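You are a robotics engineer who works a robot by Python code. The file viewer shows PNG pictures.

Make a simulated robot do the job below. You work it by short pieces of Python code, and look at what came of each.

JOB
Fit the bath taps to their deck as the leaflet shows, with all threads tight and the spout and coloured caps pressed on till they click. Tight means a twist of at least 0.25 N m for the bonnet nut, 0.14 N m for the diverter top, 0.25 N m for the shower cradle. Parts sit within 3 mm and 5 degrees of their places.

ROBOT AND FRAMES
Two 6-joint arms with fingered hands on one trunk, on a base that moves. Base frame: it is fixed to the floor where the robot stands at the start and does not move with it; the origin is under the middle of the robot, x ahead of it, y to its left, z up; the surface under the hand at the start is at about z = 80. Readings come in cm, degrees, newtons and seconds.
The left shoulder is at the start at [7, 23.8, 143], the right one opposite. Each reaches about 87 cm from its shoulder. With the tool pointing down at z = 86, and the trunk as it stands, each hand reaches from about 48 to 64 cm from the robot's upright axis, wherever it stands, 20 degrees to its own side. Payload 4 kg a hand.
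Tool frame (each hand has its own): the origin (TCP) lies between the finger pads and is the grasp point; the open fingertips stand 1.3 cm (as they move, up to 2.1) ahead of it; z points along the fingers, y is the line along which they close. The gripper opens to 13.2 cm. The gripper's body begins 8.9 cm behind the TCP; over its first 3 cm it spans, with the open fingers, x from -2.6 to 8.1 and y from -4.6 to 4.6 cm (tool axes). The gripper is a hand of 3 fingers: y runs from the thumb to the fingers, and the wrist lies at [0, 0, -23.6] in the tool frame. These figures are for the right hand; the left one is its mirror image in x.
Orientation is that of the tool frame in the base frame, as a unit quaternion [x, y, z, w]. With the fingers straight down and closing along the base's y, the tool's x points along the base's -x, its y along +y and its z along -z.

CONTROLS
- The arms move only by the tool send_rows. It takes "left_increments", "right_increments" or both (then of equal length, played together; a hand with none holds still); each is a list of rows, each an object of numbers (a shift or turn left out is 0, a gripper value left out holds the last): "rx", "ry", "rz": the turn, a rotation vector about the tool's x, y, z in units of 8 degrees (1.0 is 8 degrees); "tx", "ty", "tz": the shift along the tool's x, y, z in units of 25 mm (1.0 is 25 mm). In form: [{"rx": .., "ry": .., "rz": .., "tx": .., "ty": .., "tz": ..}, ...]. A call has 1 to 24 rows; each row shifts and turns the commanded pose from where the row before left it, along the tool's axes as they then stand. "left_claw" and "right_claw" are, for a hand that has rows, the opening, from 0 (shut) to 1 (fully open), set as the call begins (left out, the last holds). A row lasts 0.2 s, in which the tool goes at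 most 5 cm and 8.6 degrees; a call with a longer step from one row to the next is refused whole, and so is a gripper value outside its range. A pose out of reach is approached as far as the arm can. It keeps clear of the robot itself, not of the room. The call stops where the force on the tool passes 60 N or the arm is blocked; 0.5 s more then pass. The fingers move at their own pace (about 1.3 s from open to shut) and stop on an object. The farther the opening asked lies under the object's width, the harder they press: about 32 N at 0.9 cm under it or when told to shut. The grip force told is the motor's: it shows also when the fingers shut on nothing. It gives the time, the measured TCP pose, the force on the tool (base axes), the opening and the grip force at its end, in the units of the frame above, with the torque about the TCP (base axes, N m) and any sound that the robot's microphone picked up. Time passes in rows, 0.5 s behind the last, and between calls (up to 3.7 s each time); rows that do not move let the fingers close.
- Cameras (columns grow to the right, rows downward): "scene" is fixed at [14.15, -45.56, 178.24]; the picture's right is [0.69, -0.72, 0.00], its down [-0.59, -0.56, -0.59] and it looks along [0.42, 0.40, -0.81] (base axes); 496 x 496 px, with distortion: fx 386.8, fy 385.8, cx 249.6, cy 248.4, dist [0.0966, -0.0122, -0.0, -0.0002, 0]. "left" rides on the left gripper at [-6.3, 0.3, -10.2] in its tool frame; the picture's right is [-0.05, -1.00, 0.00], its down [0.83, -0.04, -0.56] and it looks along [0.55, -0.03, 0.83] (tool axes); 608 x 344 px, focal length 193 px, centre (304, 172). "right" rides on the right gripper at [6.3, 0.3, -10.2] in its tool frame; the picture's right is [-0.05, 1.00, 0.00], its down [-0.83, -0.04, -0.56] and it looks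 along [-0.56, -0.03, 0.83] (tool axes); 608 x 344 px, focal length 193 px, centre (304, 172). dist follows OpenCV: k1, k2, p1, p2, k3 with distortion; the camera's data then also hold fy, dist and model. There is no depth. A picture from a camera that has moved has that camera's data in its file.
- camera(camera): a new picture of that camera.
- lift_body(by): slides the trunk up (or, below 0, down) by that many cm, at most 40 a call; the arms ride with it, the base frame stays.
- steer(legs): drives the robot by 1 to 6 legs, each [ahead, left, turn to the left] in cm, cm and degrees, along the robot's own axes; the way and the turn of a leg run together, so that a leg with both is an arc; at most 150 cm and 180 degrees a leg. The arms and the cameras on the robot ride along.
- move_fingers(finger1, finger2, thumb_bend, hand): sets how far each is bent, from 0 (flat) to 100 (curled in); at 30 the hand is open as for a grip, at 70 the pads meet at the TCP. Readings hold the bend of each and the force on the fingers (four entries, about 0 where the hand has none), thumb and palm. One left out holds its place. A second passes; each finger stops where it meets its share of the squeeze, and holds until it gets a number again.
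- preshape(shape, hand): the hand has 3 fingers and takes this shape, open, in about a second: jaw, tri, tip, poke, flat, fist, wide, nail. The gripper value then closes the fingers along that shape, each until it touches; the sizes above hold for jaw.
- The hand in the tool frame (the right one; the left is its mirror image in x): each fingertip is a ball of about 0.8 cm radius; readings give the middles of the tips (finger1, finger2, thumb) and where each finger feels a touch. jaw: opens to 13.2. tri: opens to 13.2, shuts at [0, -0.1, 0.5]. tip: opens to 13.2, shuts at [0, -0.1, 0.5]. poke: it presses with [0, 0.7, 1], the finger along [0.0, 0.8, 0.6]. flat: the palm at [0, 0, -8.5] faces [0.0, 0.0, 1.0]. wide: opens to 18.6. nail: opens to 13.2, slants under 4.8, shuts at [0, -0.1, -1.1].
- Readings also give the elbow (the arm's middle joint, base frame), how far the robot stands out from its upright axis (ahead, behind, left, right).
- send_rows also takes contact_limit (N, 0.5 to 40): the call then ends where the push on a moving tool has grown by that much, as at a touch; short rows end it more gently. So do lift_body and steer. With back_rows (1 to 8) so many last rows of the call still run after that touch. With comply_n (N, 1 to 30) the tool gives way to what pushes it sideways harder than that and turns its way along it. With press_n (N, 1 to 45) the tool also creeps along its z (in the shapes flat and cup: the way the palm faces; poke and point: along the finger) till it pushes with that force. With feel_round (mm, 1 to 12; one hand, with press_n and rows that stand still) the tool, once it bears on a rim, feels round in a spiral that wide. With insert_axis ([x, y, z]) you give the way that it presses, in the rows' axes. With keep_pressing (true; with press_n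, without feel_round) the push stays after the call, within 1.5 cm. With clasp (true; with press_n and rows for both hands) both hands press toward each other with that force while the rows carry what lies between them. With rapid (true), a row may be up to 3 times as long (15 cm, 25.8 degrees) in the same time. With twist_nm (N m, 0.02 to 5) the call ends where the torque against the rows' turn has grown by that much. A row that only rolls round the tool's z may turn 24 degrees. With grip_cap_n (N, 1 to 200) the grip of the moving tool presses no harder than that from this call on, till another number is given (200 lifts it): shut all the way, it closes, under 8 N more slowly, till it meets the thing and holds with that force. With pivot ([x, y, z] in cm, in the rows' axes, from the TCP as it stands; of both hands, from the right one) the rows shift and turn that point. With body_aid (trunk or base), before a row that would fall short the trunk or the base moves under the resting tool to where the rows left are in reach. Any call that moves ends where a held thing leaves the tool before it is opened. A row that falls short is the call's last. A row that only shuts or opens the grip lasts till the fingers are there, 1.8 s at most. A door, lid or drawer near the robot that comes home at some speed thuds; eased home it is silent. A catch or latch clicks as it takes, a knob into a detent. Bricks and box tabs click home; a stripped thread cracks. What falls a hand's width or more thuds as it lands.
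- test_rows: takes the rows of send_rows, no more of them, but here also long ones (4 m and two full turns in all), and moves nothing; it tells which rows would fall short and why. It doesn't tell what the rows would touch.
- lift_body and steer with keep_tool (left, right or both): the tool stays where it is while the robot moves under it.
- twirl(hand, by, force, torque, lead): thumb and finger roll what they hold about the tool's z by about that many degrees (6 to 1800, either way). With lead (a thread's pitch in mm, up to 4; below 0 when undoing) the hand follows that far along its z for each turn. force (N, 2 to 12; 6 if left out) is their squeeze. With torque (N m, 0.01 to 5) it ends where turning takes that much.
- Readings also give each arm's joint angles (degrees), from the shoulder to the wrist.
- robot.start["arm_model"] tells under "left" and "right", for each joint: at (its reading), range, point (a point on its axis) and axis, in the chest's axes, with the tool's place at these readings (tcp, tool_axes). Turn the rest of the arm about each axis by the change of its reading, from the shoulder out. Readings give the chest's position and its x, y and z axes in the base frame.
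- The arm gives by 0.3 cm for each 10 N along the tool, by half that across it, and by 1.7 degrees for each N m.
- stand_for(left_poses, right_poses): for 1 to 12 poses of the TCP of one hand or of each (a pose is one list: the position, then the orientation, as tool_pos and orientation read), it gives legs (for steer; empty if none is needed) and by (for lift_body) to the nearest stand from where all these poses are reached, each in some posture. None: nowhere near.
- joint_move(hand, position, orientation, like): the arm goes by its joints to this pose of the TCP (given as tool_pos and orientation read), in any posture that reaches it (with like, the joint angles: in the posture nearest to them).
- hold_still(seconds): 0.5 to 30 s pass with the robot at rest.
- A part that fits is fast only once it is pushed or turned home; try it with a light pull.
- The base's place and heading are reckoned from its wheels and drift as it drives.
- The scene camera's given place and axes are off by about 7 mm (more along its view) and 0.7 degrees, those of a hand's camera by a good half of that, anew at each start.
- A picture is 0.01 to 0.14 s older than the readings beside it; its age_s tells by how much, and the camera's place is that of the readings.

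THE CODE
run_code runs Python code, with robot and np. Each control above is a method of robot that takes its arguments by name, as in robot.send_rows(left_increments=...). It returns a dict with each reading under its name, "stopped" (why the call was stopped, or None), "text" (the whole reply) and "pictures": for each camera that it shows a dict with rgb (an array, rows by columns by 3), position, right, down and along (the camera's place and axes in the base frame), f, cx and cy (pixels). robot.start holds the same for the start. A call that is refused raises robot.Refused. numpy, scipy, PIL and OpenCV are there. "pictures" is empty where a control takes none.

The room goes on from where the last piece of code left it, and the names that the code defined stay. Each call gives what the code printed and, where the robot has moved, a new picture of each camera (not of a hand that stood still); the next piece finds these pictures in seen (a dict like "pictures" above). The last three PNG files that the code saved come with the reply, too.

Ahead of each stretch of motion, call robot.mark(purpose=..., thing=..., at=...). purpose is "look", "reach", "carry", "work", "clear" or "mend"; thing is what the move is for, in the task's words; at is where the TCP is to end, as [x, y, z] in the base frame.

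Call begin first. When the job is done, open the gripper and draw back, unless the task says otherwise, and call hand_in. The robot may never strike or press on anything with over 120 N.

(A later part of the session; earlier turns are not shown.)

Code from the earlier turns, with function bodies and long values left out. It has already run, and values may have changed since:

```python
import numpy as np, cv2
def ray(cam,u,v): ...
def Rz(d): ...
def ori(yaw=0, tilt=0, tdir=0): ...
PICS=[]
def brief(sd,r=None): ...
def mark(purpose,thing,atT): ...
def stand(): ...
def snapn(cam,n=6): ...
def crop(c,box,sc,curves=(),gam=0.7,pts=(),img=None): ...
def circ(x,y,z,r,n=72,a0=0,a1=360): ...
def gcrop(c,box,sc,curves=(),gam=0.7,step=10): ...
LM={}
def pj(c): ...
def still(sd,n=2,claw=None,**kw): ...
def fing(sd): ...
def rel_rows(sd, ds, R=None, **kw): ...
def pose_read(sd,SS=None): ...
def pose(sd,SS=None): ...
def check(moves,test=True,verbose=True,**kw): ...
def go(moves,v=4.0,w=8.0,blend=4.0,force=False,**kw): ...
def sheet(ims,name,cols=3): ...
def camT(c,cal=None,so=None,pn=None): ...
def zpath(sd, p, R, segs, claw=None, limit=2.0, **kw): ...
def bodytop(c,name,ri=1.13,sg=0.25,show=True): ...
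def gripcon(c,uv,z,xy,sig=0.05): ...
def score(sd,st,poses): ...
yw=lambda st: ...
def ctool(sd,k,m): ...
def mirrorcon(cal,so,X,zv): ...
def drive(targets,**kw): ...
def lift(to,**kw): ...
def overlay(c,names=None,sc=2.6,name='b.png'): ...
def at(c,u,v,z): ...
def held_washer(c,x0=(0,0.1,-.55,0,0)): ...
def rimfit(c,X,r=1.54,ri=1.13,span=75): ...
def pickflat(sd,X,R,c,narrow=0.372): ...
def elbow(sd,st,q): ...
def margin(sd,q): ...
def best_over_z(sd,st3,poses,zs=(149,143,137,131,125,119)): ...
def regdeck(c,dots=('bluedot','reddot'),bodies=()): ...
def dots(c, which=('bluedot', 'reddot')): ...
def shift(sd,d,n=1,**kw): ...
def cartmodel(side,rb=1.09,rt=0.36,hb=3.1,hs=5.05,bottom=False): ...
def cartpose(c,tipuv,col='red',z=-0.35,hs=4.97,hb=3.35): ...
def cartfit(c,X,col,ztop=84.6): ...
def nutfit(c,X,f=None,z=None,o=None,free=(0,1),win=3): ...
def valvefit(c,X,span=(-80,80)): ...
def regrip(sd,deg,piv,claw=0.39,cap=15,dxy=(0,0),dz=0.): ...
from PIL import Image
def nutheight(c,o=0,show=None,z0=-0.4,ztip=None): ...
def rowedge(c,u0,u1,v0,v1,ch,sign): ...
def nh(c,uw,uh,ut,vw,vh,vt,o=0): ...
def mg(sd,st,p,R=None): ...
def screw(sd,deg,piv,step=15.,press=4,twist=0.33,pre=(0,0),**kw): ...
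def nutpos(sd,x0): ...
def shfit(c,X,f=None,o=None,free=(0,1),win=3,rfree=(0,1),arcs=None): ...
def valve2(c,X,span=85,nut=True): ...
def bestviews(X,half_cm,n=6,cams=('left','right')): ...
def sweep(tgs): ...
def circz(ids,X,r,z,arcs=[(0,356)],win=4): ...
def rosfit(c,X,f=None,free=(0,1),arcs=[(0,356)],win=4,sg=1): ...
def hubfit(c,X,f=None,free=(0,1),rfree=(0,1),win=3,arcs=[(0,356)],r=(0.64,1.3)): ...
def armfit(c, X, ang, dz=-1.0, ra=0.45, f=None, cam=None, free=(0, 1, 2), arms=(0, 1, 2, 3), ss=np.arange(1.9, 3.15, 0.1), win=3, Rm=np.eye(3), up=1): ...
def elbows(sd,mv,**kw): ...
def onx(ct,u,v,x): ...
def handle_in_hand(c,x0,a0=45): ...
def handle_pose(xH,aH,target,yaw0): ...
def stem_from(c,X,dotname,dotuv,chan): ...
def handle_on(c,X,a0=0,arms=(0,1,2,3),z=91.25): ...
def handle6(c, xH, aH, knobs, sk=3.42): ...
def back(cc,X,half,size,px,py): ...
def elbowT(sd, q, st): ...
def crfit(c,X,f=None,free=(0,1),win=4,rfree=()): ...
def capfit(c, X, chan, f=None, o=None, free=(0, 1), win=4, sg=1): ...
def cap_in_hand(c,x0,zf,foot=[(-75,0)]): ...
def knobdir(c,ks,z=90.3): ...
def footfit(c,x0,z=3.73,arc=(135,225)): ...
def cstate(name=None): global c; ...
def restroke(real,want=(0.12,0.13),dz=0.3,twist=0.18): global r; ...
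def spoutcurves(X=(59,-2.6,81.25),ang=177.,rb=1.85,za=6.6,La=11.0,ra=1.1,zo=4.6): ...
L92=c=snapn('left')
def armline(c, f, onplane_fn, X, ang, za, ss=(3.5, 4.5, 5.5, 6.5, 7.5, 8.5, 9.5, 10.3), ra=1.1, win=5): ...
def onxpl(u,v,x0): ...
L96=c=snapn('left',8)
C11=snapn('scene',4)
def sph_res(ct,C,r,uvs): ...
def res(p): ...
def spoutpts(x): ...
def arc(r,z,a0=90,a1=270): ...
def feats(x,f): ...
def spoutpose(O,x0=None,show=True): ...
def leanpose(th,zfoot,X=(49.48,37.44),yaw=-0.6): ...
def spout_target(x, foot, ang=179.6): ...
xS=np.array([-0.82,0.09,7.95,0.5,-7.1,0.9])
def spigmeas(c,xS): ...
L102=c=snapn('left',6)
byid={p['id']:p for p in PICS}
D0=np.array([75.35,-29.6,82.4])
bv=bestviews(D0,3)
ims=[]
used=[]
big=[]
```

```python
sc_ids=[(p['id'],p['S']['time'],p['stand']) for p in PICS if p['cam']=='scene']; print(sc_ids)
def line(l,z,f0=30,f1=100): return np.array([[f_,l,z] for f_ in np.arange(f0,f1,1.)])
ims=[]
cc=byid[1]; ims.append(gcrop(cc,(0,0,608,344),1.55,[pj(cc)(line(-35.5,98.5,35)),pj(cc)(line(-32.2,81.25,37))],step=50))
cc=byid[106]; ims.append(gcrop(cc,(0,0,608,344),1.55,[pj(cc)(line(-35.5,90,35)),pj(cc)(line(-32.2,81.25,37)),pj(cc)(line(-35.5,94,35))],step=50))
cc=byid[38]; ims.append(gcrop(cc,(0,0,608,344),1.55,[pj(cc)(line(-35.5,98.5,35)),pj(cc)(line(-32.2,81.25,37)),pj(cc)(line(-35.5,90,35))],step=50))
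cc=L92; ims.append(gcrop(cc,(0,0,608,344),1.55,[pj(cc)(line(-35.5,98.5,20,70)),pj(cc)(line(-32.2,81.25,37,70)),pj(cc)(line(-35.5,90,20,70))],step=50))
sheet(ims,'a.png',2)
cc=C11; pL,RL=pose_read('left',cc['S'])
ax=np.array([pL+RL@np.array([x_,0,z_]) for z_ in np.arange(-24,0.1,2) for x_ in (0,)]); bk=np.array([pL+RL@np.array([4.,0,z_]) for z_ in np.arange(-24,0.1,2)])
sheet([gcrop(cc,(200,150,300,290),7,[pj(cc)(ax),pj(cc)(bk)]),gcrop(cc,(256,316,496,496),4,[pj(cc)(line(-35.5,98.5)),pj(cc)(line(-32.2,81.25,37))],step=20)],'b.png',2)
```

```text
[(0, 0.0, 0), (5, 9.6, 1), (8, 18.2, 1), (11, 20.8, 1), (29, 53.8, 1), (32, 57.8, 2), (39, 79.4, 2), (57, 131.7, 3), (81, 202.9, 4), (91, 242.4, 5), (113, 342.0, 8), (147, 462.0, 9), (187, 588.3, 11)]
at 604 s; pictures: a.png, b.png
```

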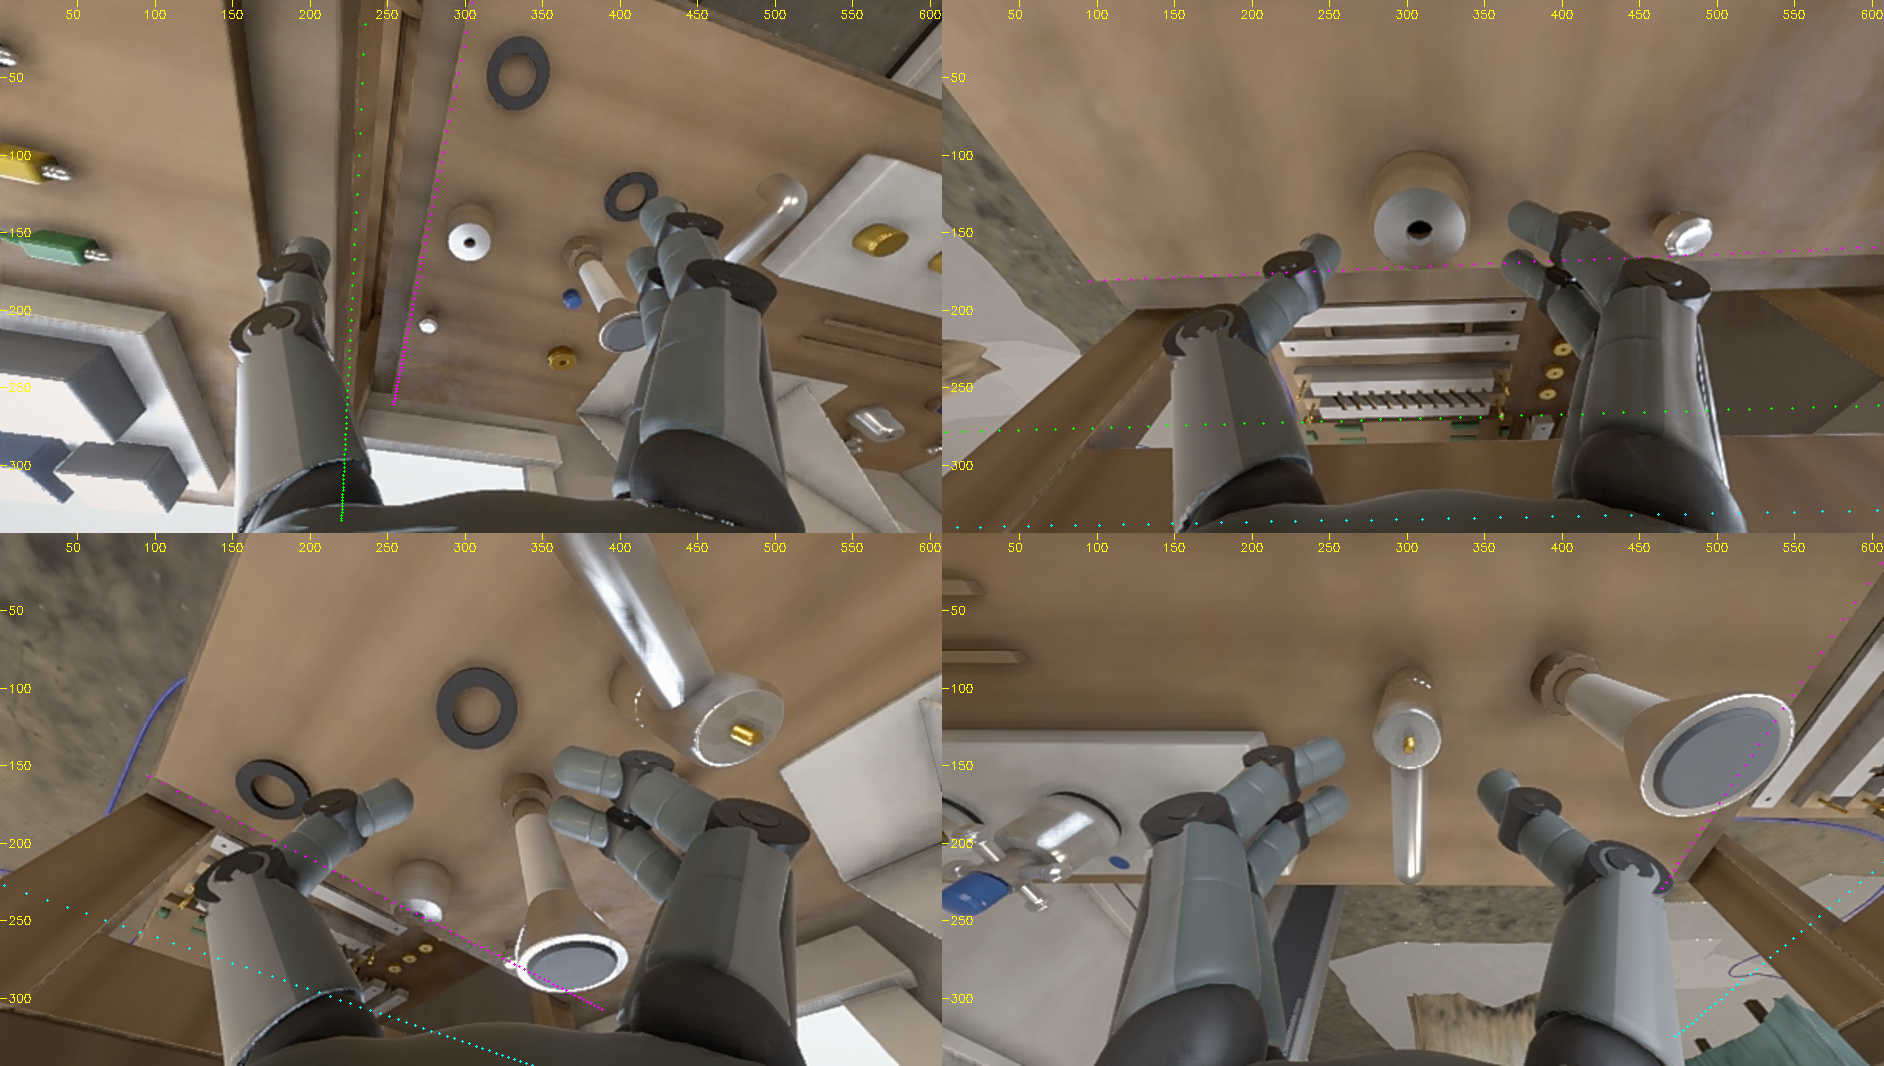

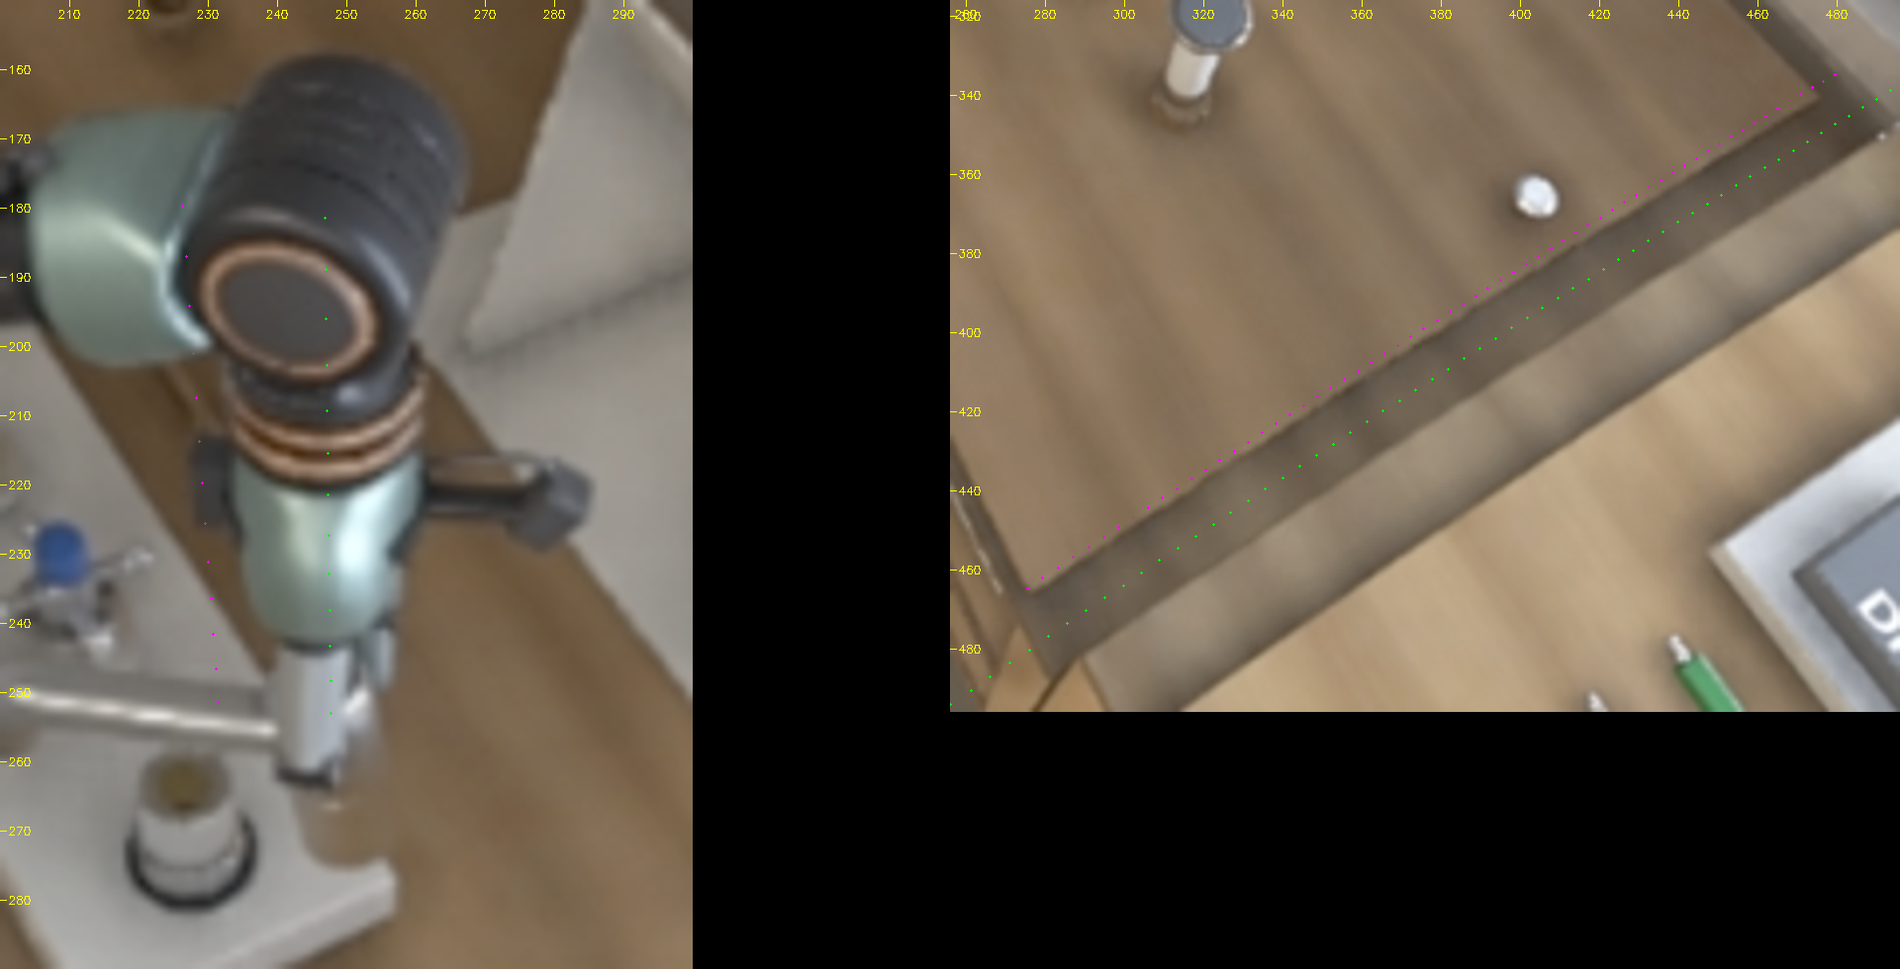

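```python
DP=[(np.array([75.35,-29.6,z]),ori(-90)) for z in (83.4,88)]
for l0 in (19.3,14,9):
    for h in (10,20,28,34,40,46):
        out=[]
        for cz in (149,143,137,131,125,119):
            out.append(int(score('right',(4.2,l0,h,cz),DP).min()))
        print('div',l0,h,out)
SP2=[(np.array([49.48,37.44,z]),None) for z in (96.8,100)]
for l0 in (19.3,14,9):
    print('spig',l0,[(h,int(min(mg('right',(4.2,l0,h,149),p_)[0] for p_,_ in SP2))) for h in (44,48,52,56,60,65,70)])
    print('show',l0,[(h,[int(mg('right',(4.2,l0,h,149),p_)[0]) for p_ in ([60.2,-14.1,94],[60.2,-14.1,99],[49.35,14.4,103.5],[49.35,14.4,99])]) for h in (14,20,26,32,38,44)])
```

```text
div 19.3 10 [-32, -29, -26, -25, -23, -23]
div 19.3 20 [-31, -27, -26, -24, -22, -20]
div 19.3 28 [-29, -28, -26, -23, -21, 5]
div 19.3 34 [-31, -28, -26, -23, -20, 6]
div 19.3 40 [-31, -28, -26, -23, -20, -20]
div 19.3 46 [-30, -29, -27, -23, -20, -20]
div 14 10 [-30, -28, -25, -24, -22, -21]
div 14 20 [-29, -27, -24, -22, -1, 13]
div 14 28 [-27, -26, -23, -20, 15, 15]
div 14 34 [-28, -26, -23, 0, 9, 1]
div 14 40 [-29, -26, -23, 4, -20, -22]
div 14 46 [-28, -27, -23, -1, -21, -22]
div 9 10 [-29, -26, -24, -22, -21, 4]
div 9 20 [-27, -25, -23, -20, 17, 9]
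div 9 28 [-26, -24, -21, 14, 19, 12]
div 9 34 [-27, -24, -20, 17, 9, 0]
div 9 40 [-27, -23, -3, 4, -21, -23]
div 9 46 [-26, -24, 0, -20, -23, -24]
spig 19.3 [(44, -1), (48, 4), (52, 7), (56, 8), (60, 9), (65, 14), (70, 22)]
show 19.3 [(14, [29, 21, -9, -7]), (20, [33, 28, 0, 0]), (26, [30, 20, 0, 9]), (32, [18, -2, 2, 10]), (38, [5, -24, 9, 15]), (44, [-22, -28, 15, 22])]
spig 14 [(44, -5), (48, 0), (52, 4), (56, 8), (60, 8), (65, 10), (70, 14)]
show 14 [(14, [26, 18, -24, -21]), (20, [29, 22, -10, -8]), (26, [35, 29, -1, 0]), (32, [25, 12, 0, 8]), (38, [12, -22, 2, 10]), (44, [-21, -27, 8, 14])]
spig 9 [(44, -8), (48, -4), (52, 0), (56, 5), (60, 9), (65, 9), (70, 11)]
show 9 [(14, [24, 15, -31, -27]), (20, [25, 18, -24, -21]), (26, [30, 25, -10, -8]), (32, [33, 23, -1, 0]), (38, [21, 0, 0, 8]), (44, [5, -25, 2, 10])]
at 604 s; pictures: none, as the robot has not moved
```

```python
DPL=[(np.array([75.35,-29.6,z]),ori(90)) for z in (83.4,88)]
for l0 in (14,9,4,0):
    for h in (-50,-56,-62,-68,-74,-80):
        print('div',l0,h,[int(score('left',(4.2,l0,h,cz),DPL).min()) for cz in (149,143,137,131,125,119)])
for l0 in (19.3,14,9,4,0):
    print('spig',l0,[(h,int(min(mg('left',(4.2,l0,h,149),p_)[0] for p_,_ in SP2))) for h in (5,0,-5,-10,-15,-20,-25,-30)])
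    print('show',l0,[(h,[int(mg('left',(4.2,l0,h,149),p_)[0]) for p_ in ([60.2,-14.1,94],[60.2,-14.1,99],[49.35,14.4,103.5],[49.35,14.4,99])]) for h in (-35,-40,-45,-50,-55,-60)])
```

```text
div 14 -50 [-35, -33, -31, -29, -27, -26]
div 14 -56 [-33, -31, -29, -27, -26, -25]
div 14 -62 [-32, -30, -28, -26, -24, -23]
div 14 -68 [-31, -29, -26, -25, -23, -22]
div 14 -74 [-30, -28, -25, -23, -22, -20]
div 14 -80 [-29, -26, -24, -22, -20, 10]
div 9 -50 [-33, -30, -28, -26, -25, -24]
div 9 -56 [-31, -29, -27, -25, -23, -22]
div 9 -62 [-30, -27, -25, -23, -22, -20]
div 9 -68 [-29, -26, -24, -22, -20, 9]
div 9 -74 [-28, -25, -23, -20, 12, 9]
div 9 -80 [-27, -25, -22, 6, 17, 9]
div 4 -50 [-31, -28, -26, -24, -23, -22]
div 4 -56 [-29, -26, -24, -23, -21, -3]
div 4 -62 [-28, -25, -23, -21, 7, 9]
div 4 -68 [-27, -24, -22, 5, 14, 6]
div 4 -74 [-26, -23, -20, 19, 14, 6]
div 4 -80 [-26, -23, 7, 24, 17, 11]
div 0 -50 [-29, -26, -24, -22, -21, 3]
div 0 -56 [-28, -25, -23, -20, 12, 8]
div 0 -62 [-26, -24, -21, 11, 12, 4]
div 0 -68 [-26, -23, -2, 20, 11, 3]
div 0 -74 [-25, -22, 14, 21, 14, 7]
div 0 -80 [-24, -20, 22, 21, 14, 7]
spig 19.3 [(5, -7), (0, -1), (-5, 5), (-10, 7), (-15, 8), (-20, 12), (-25, 19), (-30, 24)]
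show 19.3 [(-35, [-23, -22, 1, 4]), (-40, [-22, -20, 0, 9]), (-45, [-21, 1, 3, 10]), (-50, [6, 6, 8, 15]), (-55, [11, 12, 16, 22]), (-60, [17, 18, 12, 20])]
spig 14 [(5, 1), (0, 8), (-5, 8), (-10, 9), (-15, 13), (-20, 21), (-25, 27), (-30, 4)]
show 14 [(-35, [-21, -5, 1, 9]), (-40, [0, 0, 4, 11]), (-45, [4, 4, 11, 16]), (-50, [10, 10, 14, 21]), (-55, [15, 16, -4, 19]), (-60, [22, 16, -23, 2])]
spig 9 [(5, 9), (0, 9), (-5, 10), (-10, 14), (-15, 21), (-20, 27), (-25, 5), (-30, -23)]
show 9 [(-35, [-1, -2, 6, 13]), (-40, [3, 2, 14, 18]), (-45, [8, 8, 14, 21]), (-50, [14, 14, -21, 19]), (-55, [20, 15, -24, -20]), (-60, [24, 15, -26, -24])]
spig 4 [(5, 10), (0, 11), (-5, 14), (-10, 20), (-15, 28), (-20, 10), (-25, -23), (-30, -26)]
show 4 [(-35, [1, 0, 17, 21]), (-40, [6, 6, 15, 22]), (-45, [12, 13, -22, 14]), (-50, [19, 14, -24, -22]), (-55, [23, 14, -26, -25]), (-60, [24, 17, -27, -27])]
spig 0 [(5, 12), (0, 14), (-5, 18), (-10, 26), (-15, 19), (-20, -20), (-25, -24), (-30, -28)]
show 0 [(-35, [5, 4, 16, 23]), (-40, [10, 11, -22, 13]), (-45, [17, 13, -25, -22]), (-50, [22, 13, -26, -26]), (-55, [23, 16, -28, -27]), (-60, [27, 21, -29, -26])]
at 604 s; pictures: none, as the robot has not moved
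```

```python
R57=c=snapn('right',3); print(camT(c)['position'])
st=stand(); S1=(4.2,4.0,-72.,129.)
pr=pose('right')[0]; loc=Rz(-st[2])@(pr-[st[0],st[1],0]); pe=Rz(S1[2])@loc+[S1[0],S1[1],0]; print(pe)
def vis(c,P):
    ct=camT(c); P=np.atleast_2d(P); m=(P-ct['position'])@ct['along']>2; return pj(c)(P[m]) if m.any() else np.zeros((0,2))
cur=[vis(c,np.vstack([circ(pe[0],pe[1],0,12,40),circ(pe[0],pe[1],70,12,40)])),vis(c,circ(S1[0],S1[1],0,36,80)),vis(c,circ(-37,-6,0,12,40))]
ims=[crop(c,(0,0,608,344),1.55,cur)]
for cc in (L102,L96,byid[168]):
    ims.append(crop(cc,(0,0,608,344),1.55,[vis(cc,np.vstack([circ(pe[0],pe[1],0,12,40),circ(pe[0],pe[1],70,12,40)])),vis(cc,circ(S1[0],S1[1],0,36,80)),vis(cc,circ(-37,-6,0,12,40))]))
sheet(ims,'a.png',2)
for z,cz in ((108.5,149),(88.5,129),(83.4,129)):
    m,q=mg('left',(*S1[:3],cz),[75.35,-29.6,z],ori(90)); print(z,round(m),q.round(0),elbowT('left',q,(*S1[:3],cz)).round(0))
```

```text
[ 15.71 -28.68 107.02]
[-20.7  -33.45  96.59]
108.5 19 [  39.   38.    0.   51.   29.  -96. -131.] [ 54.  -7. 131.]
88.5 19 [  39.   38.    0.   51.   29.  -96. -131.] [ 54.  -7. 111.]
83.4 21 [  40.   35.    0.   41.   26.  -88. -134.] [ 53.  -8. 111.]
at 604 s; pictures: a.png
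```

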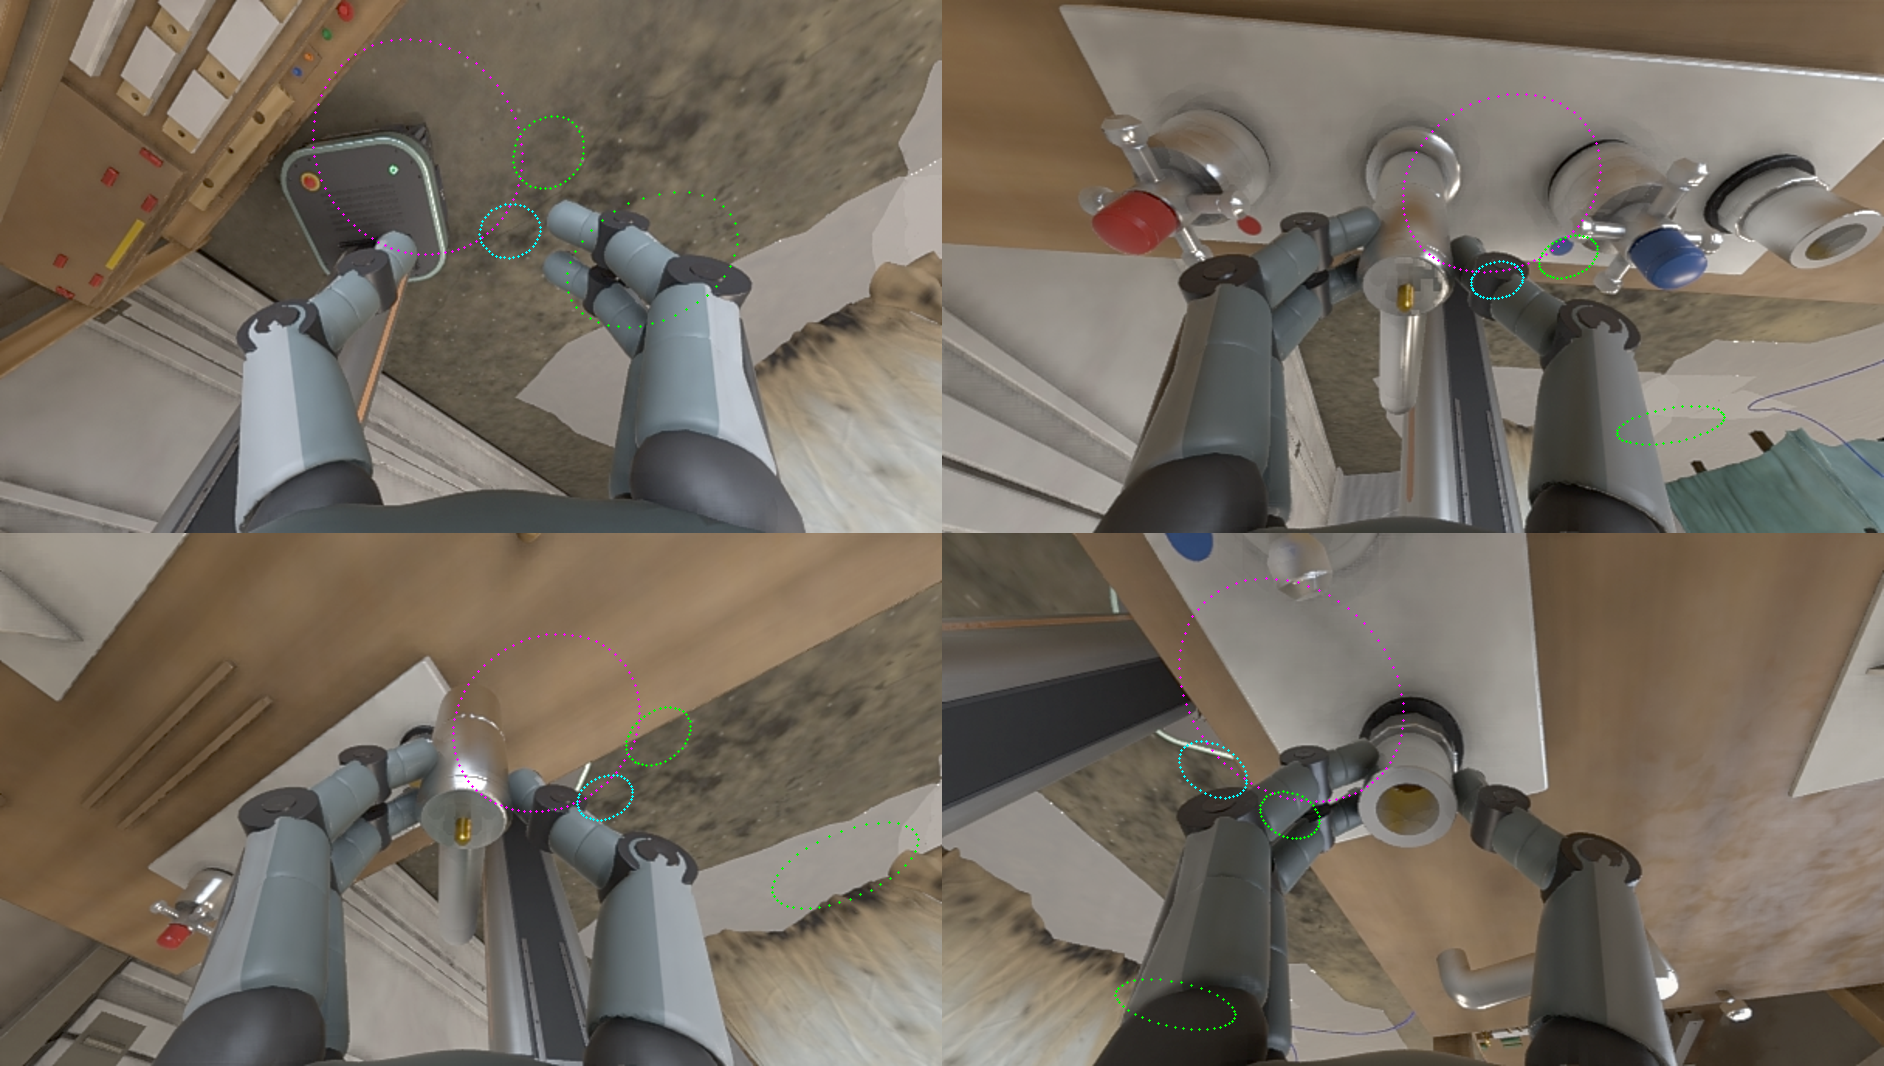

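```python
p,R=pose('left'); S1=(3.6,3.5,-72.,129.)
mark('clear','spout',p+[0,0,6])
r=still('left',1,claw=0.42,grip_cap_n=200)
p,R=pose('left')
mv={'left':[(p+[0.5,0,5.5],R),([54.5,35.0,102.5],ori(-55)),([57.7,32.5,104.],ori(-118))]}
print(check(mv,v=3.0,w=8.4,blend=2.5))
r=go(mv,v=3.0,w=8.4,blend=2.5)
L103=c=snapn('left',4); C12=snapn('scene',4)
sweep([(3.2,11.6,-51.5),S1[:3]])
Image.fromarray(gcrop(C12,(130,150,280,300),7)).save('a.png')
```

```text
t=605.5 left T [49.63 37.22 94.02] yaw 0.5 tilt 7.3 F [-0.47  0.79 -1.2 ] M [-0.03  0.01 -0.01] w 5.51 g 0.0 q [-18.7, 36.2, 0.0, 104.8, 38.5, -89.3, 130.0] stop: None
left 18 rows, ik 0.02 dq 9 end [  -4.   37.    0.  110.   38. -102.   15.] min [ -19.   36.    0.  105.   38. -102.   15.] max [ -4.  44.   0. 115.  46. -89. 136.] elbow l 53.0 58.0 z 123.0
True
t=609.5 left T [ 57.78  32.56 104.05] yaw -117.9 tilt 0.3 F [-0.29 -0.41  0.1 ] M [-0.02  0.02  0.  ] w 5.55 g 0.1 q [-4.7, 38.2, 0.0, 110.8, 39.0, -101.3, 15.9] stop: None
Lel loc [  8.  44. 123.] f 33.5 47.4 l 9.5 52.8 end [ 47.4   9.5 123.3]
Rel loc [ -3. -43. 125.] f -37.8 -20.1 l -15.5 -7.1 end [-37.8  -7.1 125.1]
L loc [ 39.  39. 104.] f 52.3 59.0 l -21.9 32.2 end [ 52.3 -21.9 104. ]
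R loc [ 28. -35.  96.] f -21.4 9.8 l -34.0 -25.1 end [-21.4 -33.9  96.5]
base loc [0. 0. 0.] f 3.2 4.3 l 3.5 19.6 end [3.6 3.5 0. ]
at 610 s; pictures: scene, left, a.png
```

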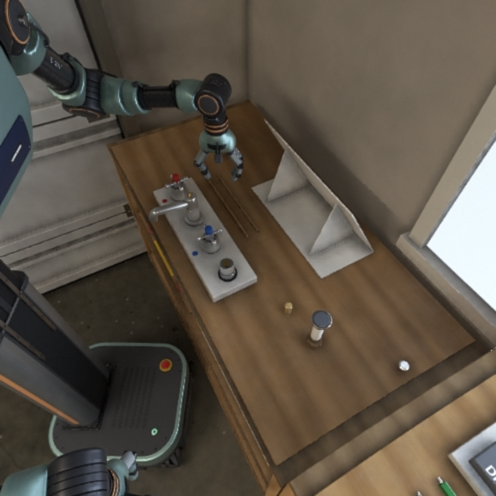

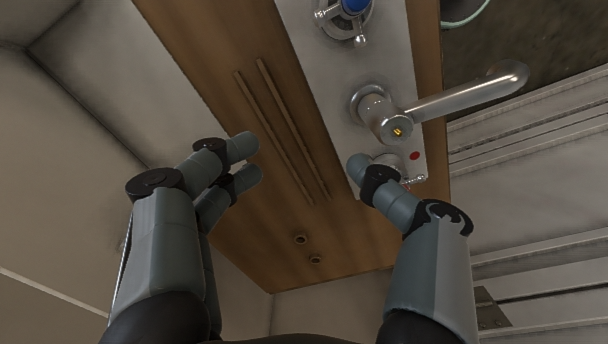

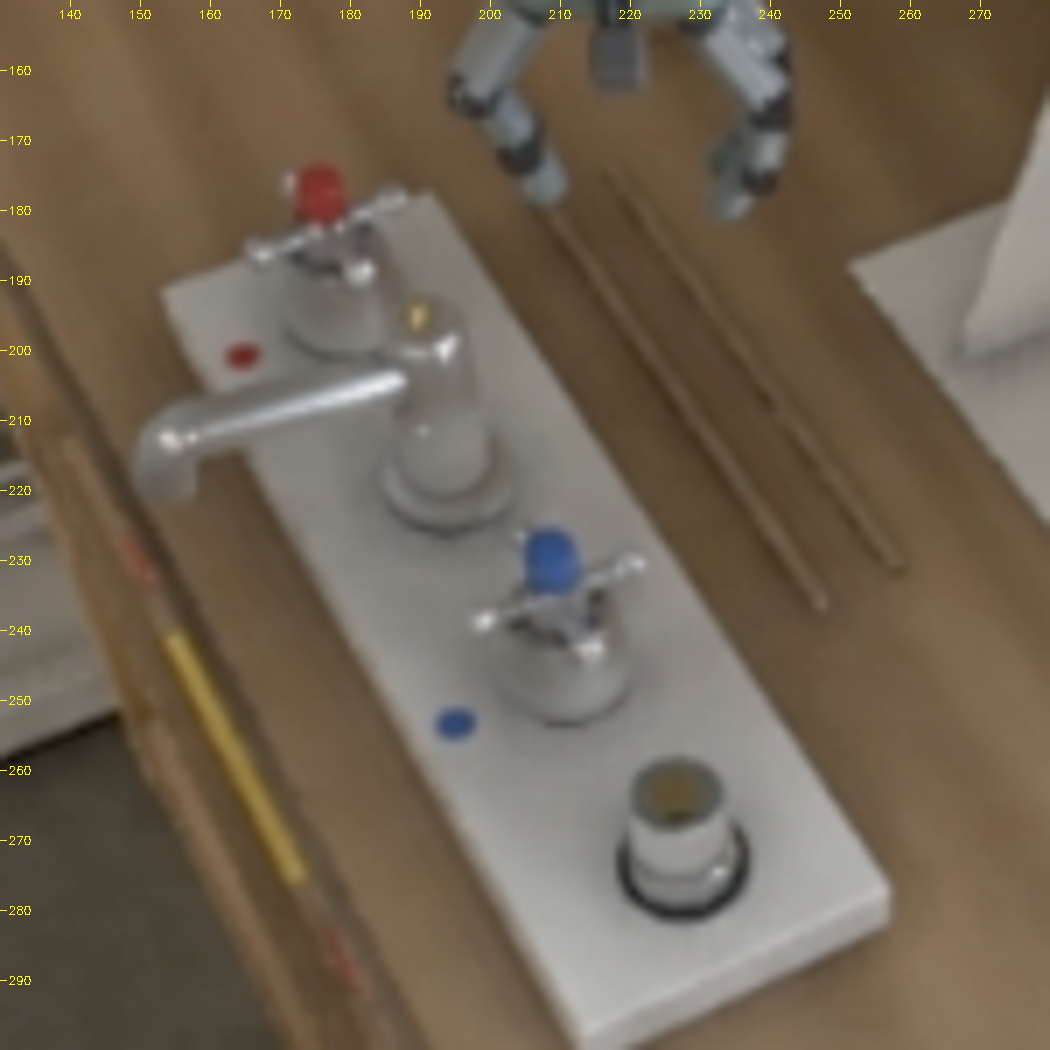

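```python
mark('reach','diverter top',[75.35,-29.6,83.4])
r=drive([(3.2,11.6,-51.5),S1[:3]]); brief('left',r)
L104=c=snapn('left',6); C13=snapn('scene',4)
def vis(c,P):
    ct=camT(c); P=np.atleast_2d(P); m=(P-ct['position'])@ct['along']>2; return pj(c)(P[m]) if m.any() else np.zeros((0,2))
cur=[vis(c,circ(60.2,-14.1,95,2.45,30)),vis(c,circ(75.35,-29.6,83.5,1.25,16)),vis(c,line(-32.2,81.25,37)),vis(c,np.array([LM[k] for k in ('dFR','dNR','sNR','pBR','tNR')])),vis(c,circ(59.05,-2.7,81.25,1.0,16))]
Image.fromarray(gcrop(c,(0,0,608,344),3,cur,step=50)).save('a.png')
```

```text
stand [  3.23   3.31 -72.33 148.91] stop: None
t=612.7 left T [ 51.97 -22.31 104.09] yaw -159.3 tilt 0.1 F [ 0.76 -0.39 -0.5 ] M [-0.01 -0.01  0.02] w 5.55 g 0.0 q [-4.6, 38.1, 0.0, 110.9, 38.8, -101.4, 16.0] stop: None
at 613 s; pictures: scene, right, left, a.png
```

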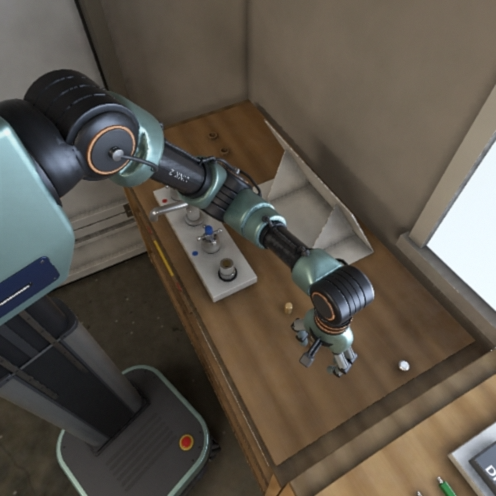

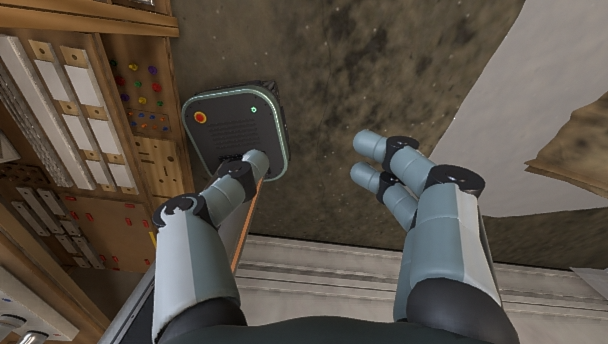

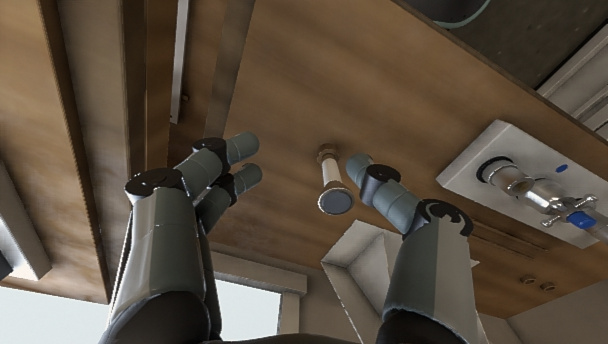

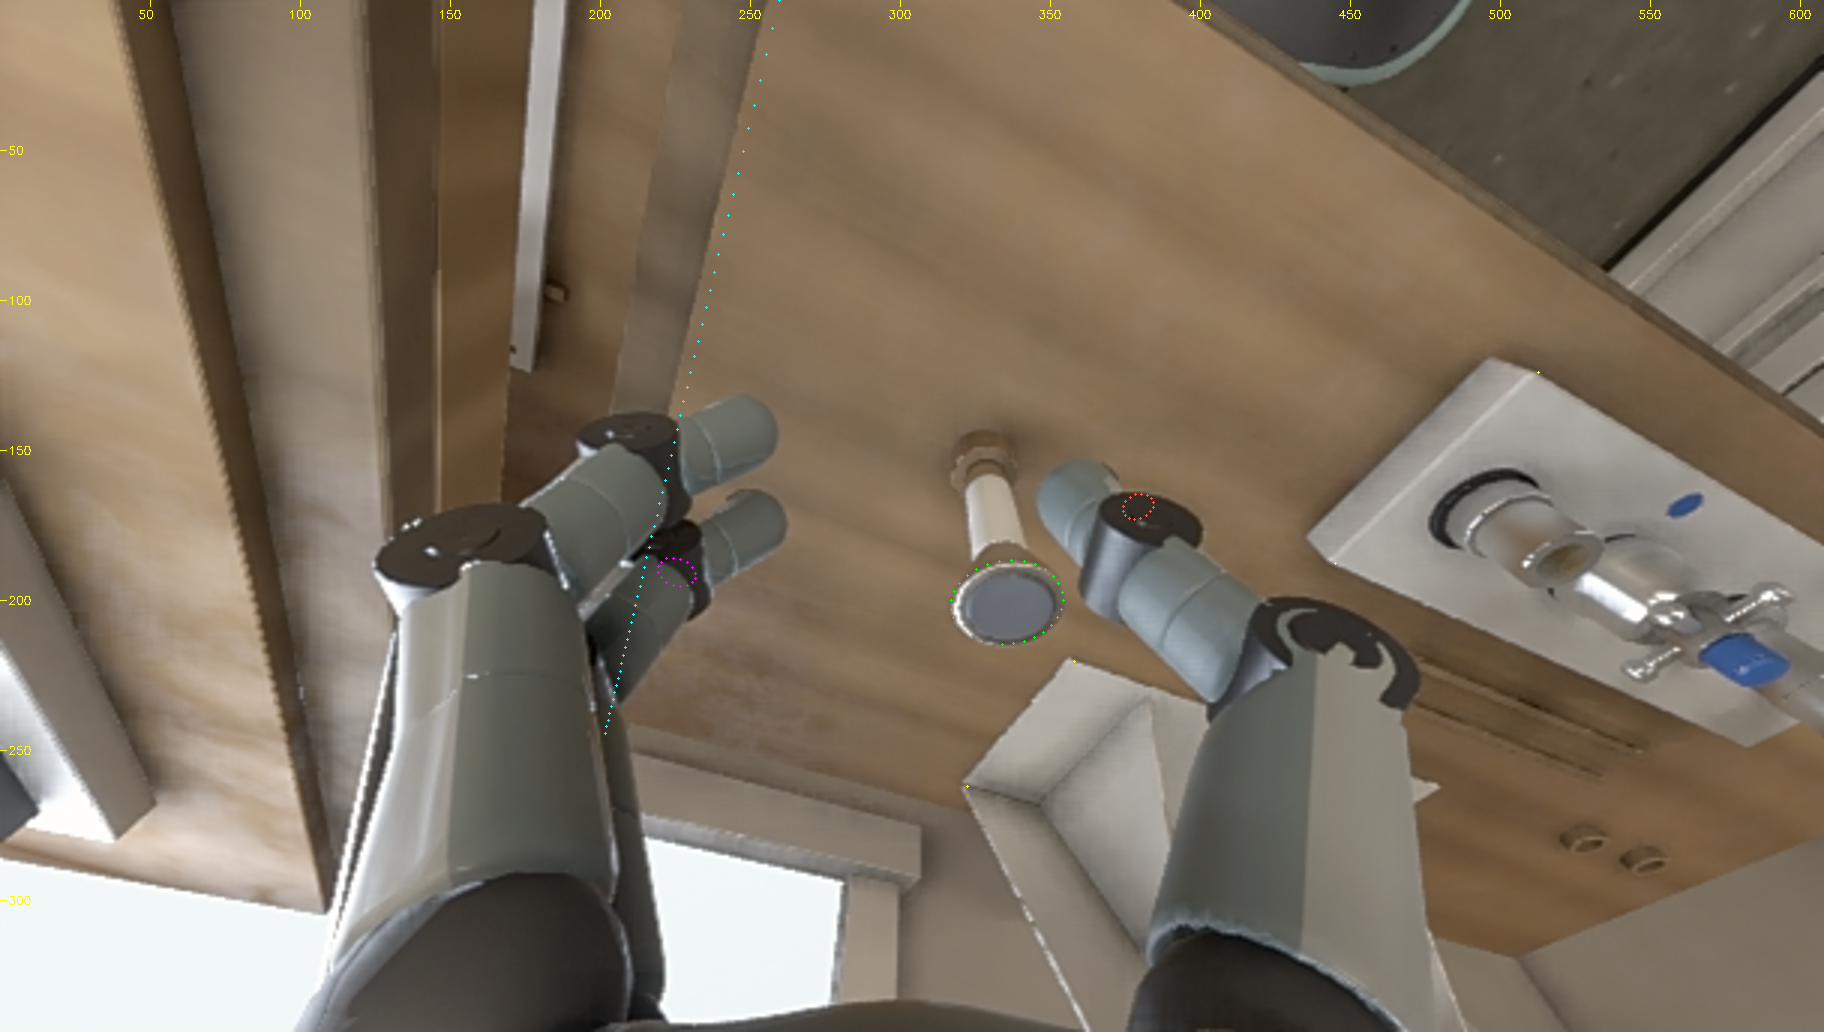

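```python
def lineplane(cc,uv1,uv2):
    ct=camT(cc); n=np.cross(ray(ct,*uv1),ray(ct,*uv2)); n/=np.linalg.norm(n); return n,n@ct['position']
pl=[lineplane(L104,(121.5,5),(129,165)),lineplane(C11,(288,482),(490,351.5)),lineplane(byid[1],(222.5,10),(219.5,150))]
for f_ in (50,75):
    for pair in ((0,1),(0,2),(0,1,2)):
        A=np.array([pl[i][0][1:] for i in pair]); b=np.array([pl[i][1]-pl[i][0][0]*f_ for i in pair]); print(f_,pair,np.linalg.lstsq(A,b,rcond=None)[0])
st=stand(); print(st)
HD=np.array([75.35,-28.6,107.5])
p,R=pose('left')
mv={'left':[([63,-25,106],ori(-215)),(HD,ori(90))]}
print(check(mv,v=3.5,w=8.4,blend=4))
for z,cz in ((87.5,129),(83.4,129),(83.4,131)):
    m,q=mg('left',(*st[:3],cz),[75.35,-29.6,z],ori(90)); print(z,round(m),q.round(0))
```

```text
50 (0, 1) [-36.79  97.63]
50 (0, 2) [-36.41  98.16]
50 (0, 1, 2) [-36.73  97.59]
75 (0, 1) [-36.98  97.94]
75 (0, 2) [-36.24  98.97]
75 (0, 1, 2) [-36.86  97.87]
(np.float64(3.231902420340203), np.float64(3.3138636575062104), np.float64(-72.33268136665025), 148.91)
left 15 rows, ik 0.0 dq 12 end [  37.   40.    0.   51.   31.  -95. -132.] min [  -5.   38.    0.   51.   31. -102. -132.] max [ 37.  44.   0. 111.  44. -95.  16.] elbow l -6.0 9.0 z 124.0
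True
87.5 21 [  39.   39.    0.   48.   29.  -94. -133.]
83.4 20 [  40.   37.    0.   40.   27.  -87. -135.]
83.4 14 [  42.   36.    0.   34.   26.  -83. -137.]
at 613 s; pictures: scene
```

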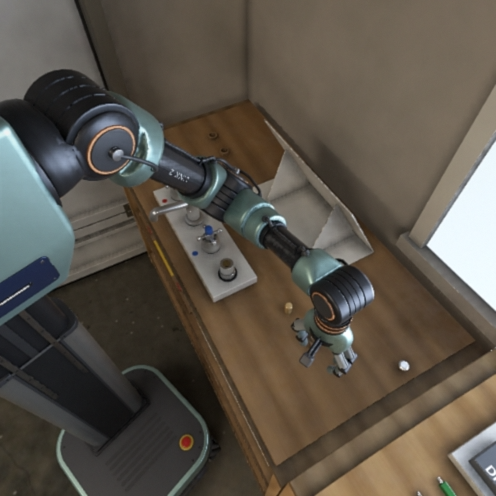

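```python
HD=np.array([75.35,-29.5,107.5])
mv={'left':[([63,-25.5,106],ori(-215)),(HD,ori(90))]}
r=go(mv,v=3.5,w=8.4,blend=4,left_claw=0.33)
L105=c=snapn('left',6)
cur=[vis(c,circ(75.35,-29.6,83.5,1.25,16)),vis(c,line(-36.7,97.8,37)),vis(c,circ(60.2,-14.1,95,2.45,30))]
Image.fromarray(gcrop(c,(0,0,608,344),3,cur,step=50)).save('a.png')
```

```text
t=616.2 left T [ 75.53 -29.36 107.45] yaw 90.3 tilt 0.3 F [ 0.03 -0.1  -0.4 ] M [-0.01 -0.   -0.02] w 4.19 g 0.1 q [38.1, 39.5, 0.0, 49.8, 30.4, -94.4, -131.8] stop: None
at 616 s; pictures: scene, left, a.png
```

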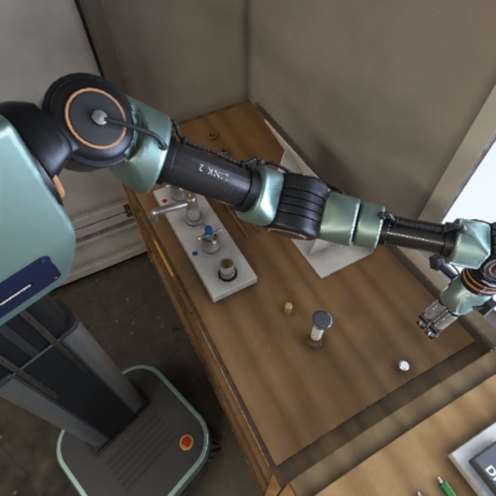

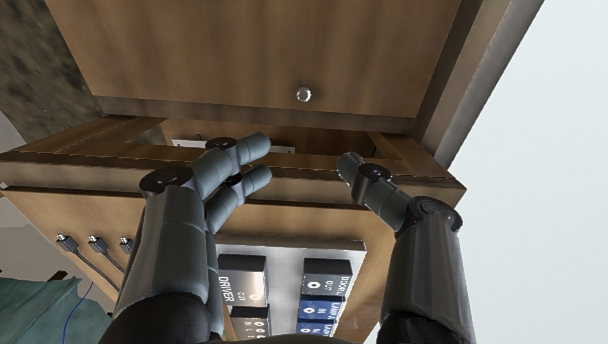

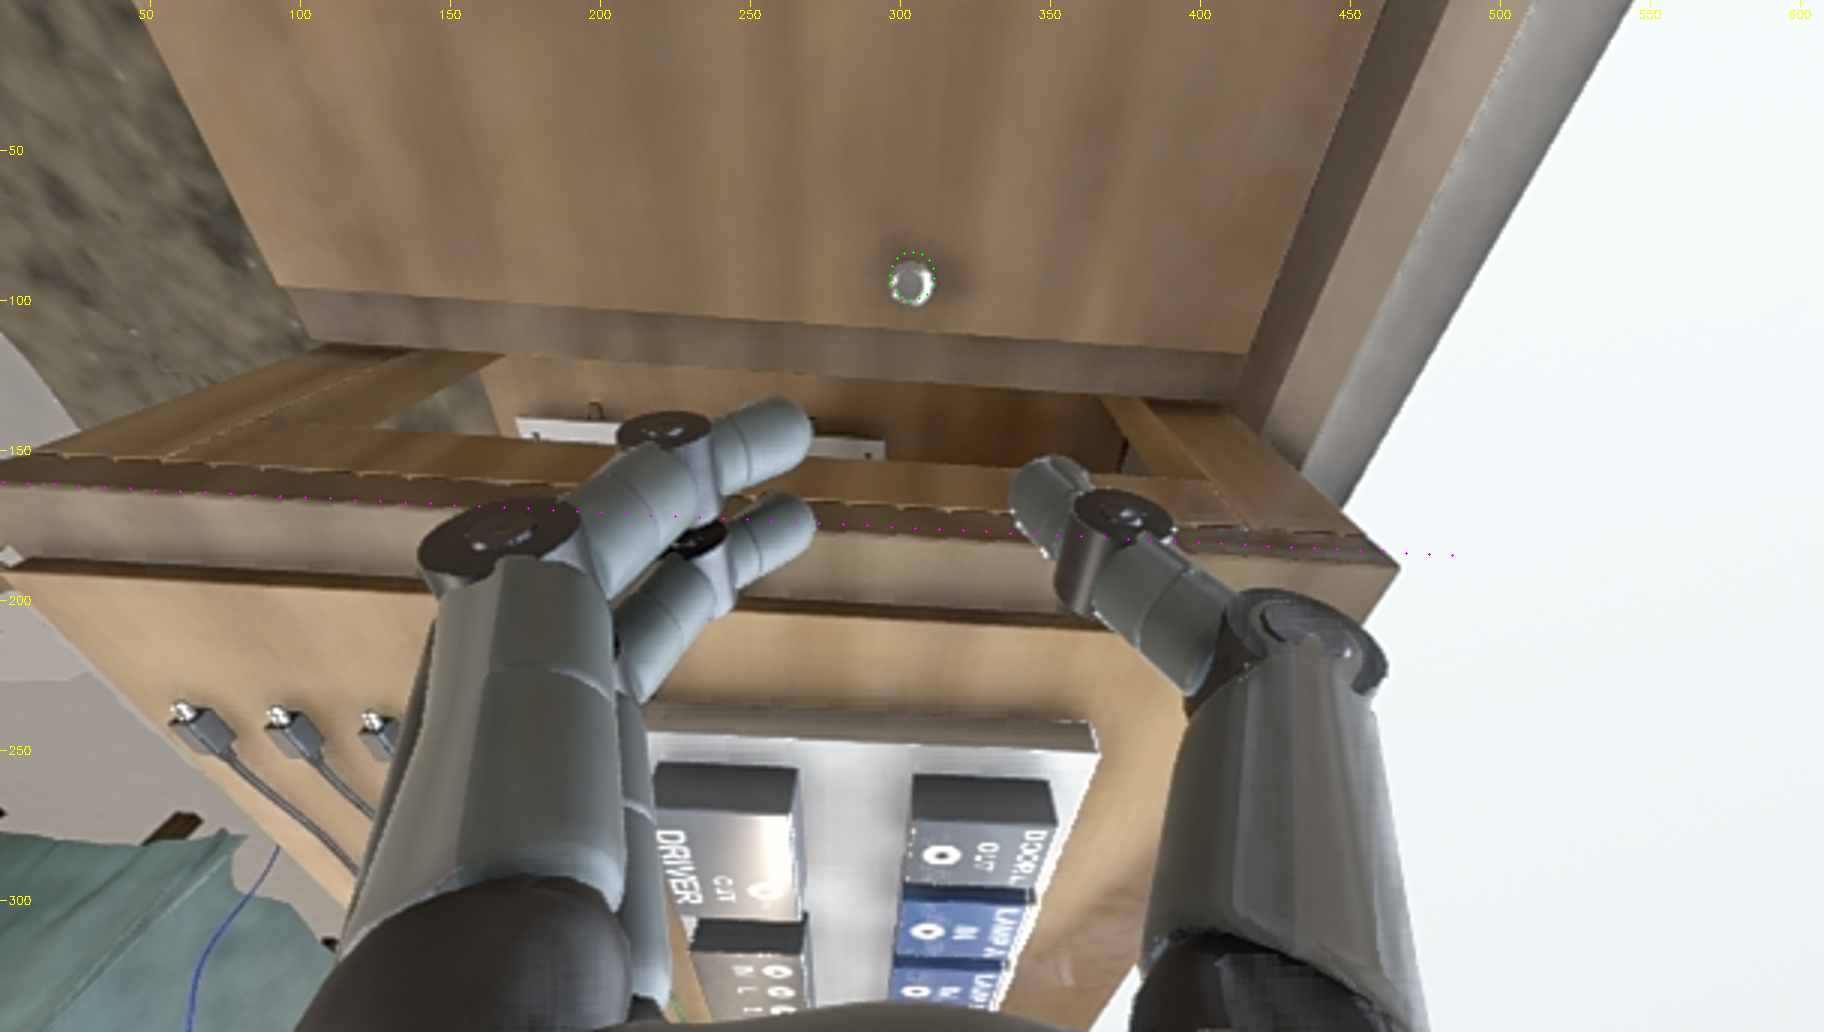

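```python
r=lift(129.0); brief('left',r)
L106=c=snapn('left',8)
cur=[vis(c,circ(75.35,-29.9,83.5,1.25,24)),vis(c,circ(75.35,-29.9,81.25,0.65,16))]
Image.fromarray(gcrop(c,(270,95,340,165),13,cur)).save('a.png')
```

```text
chest 129.2 stop: None
t=619.0 left T [ 75.36 -29.42  87.68] yaw 90.4 tilt 0.2 F [-0.6   0.23  0.1 ] M [-0.01  0.01  0.  ] w 4.19 g 0.0 q [38.1, 39.4, 0.0, 49.8, 30.3, -94.4, -131.6] stop: None
at 619 s; pictures: scene, right, left, a.png
```

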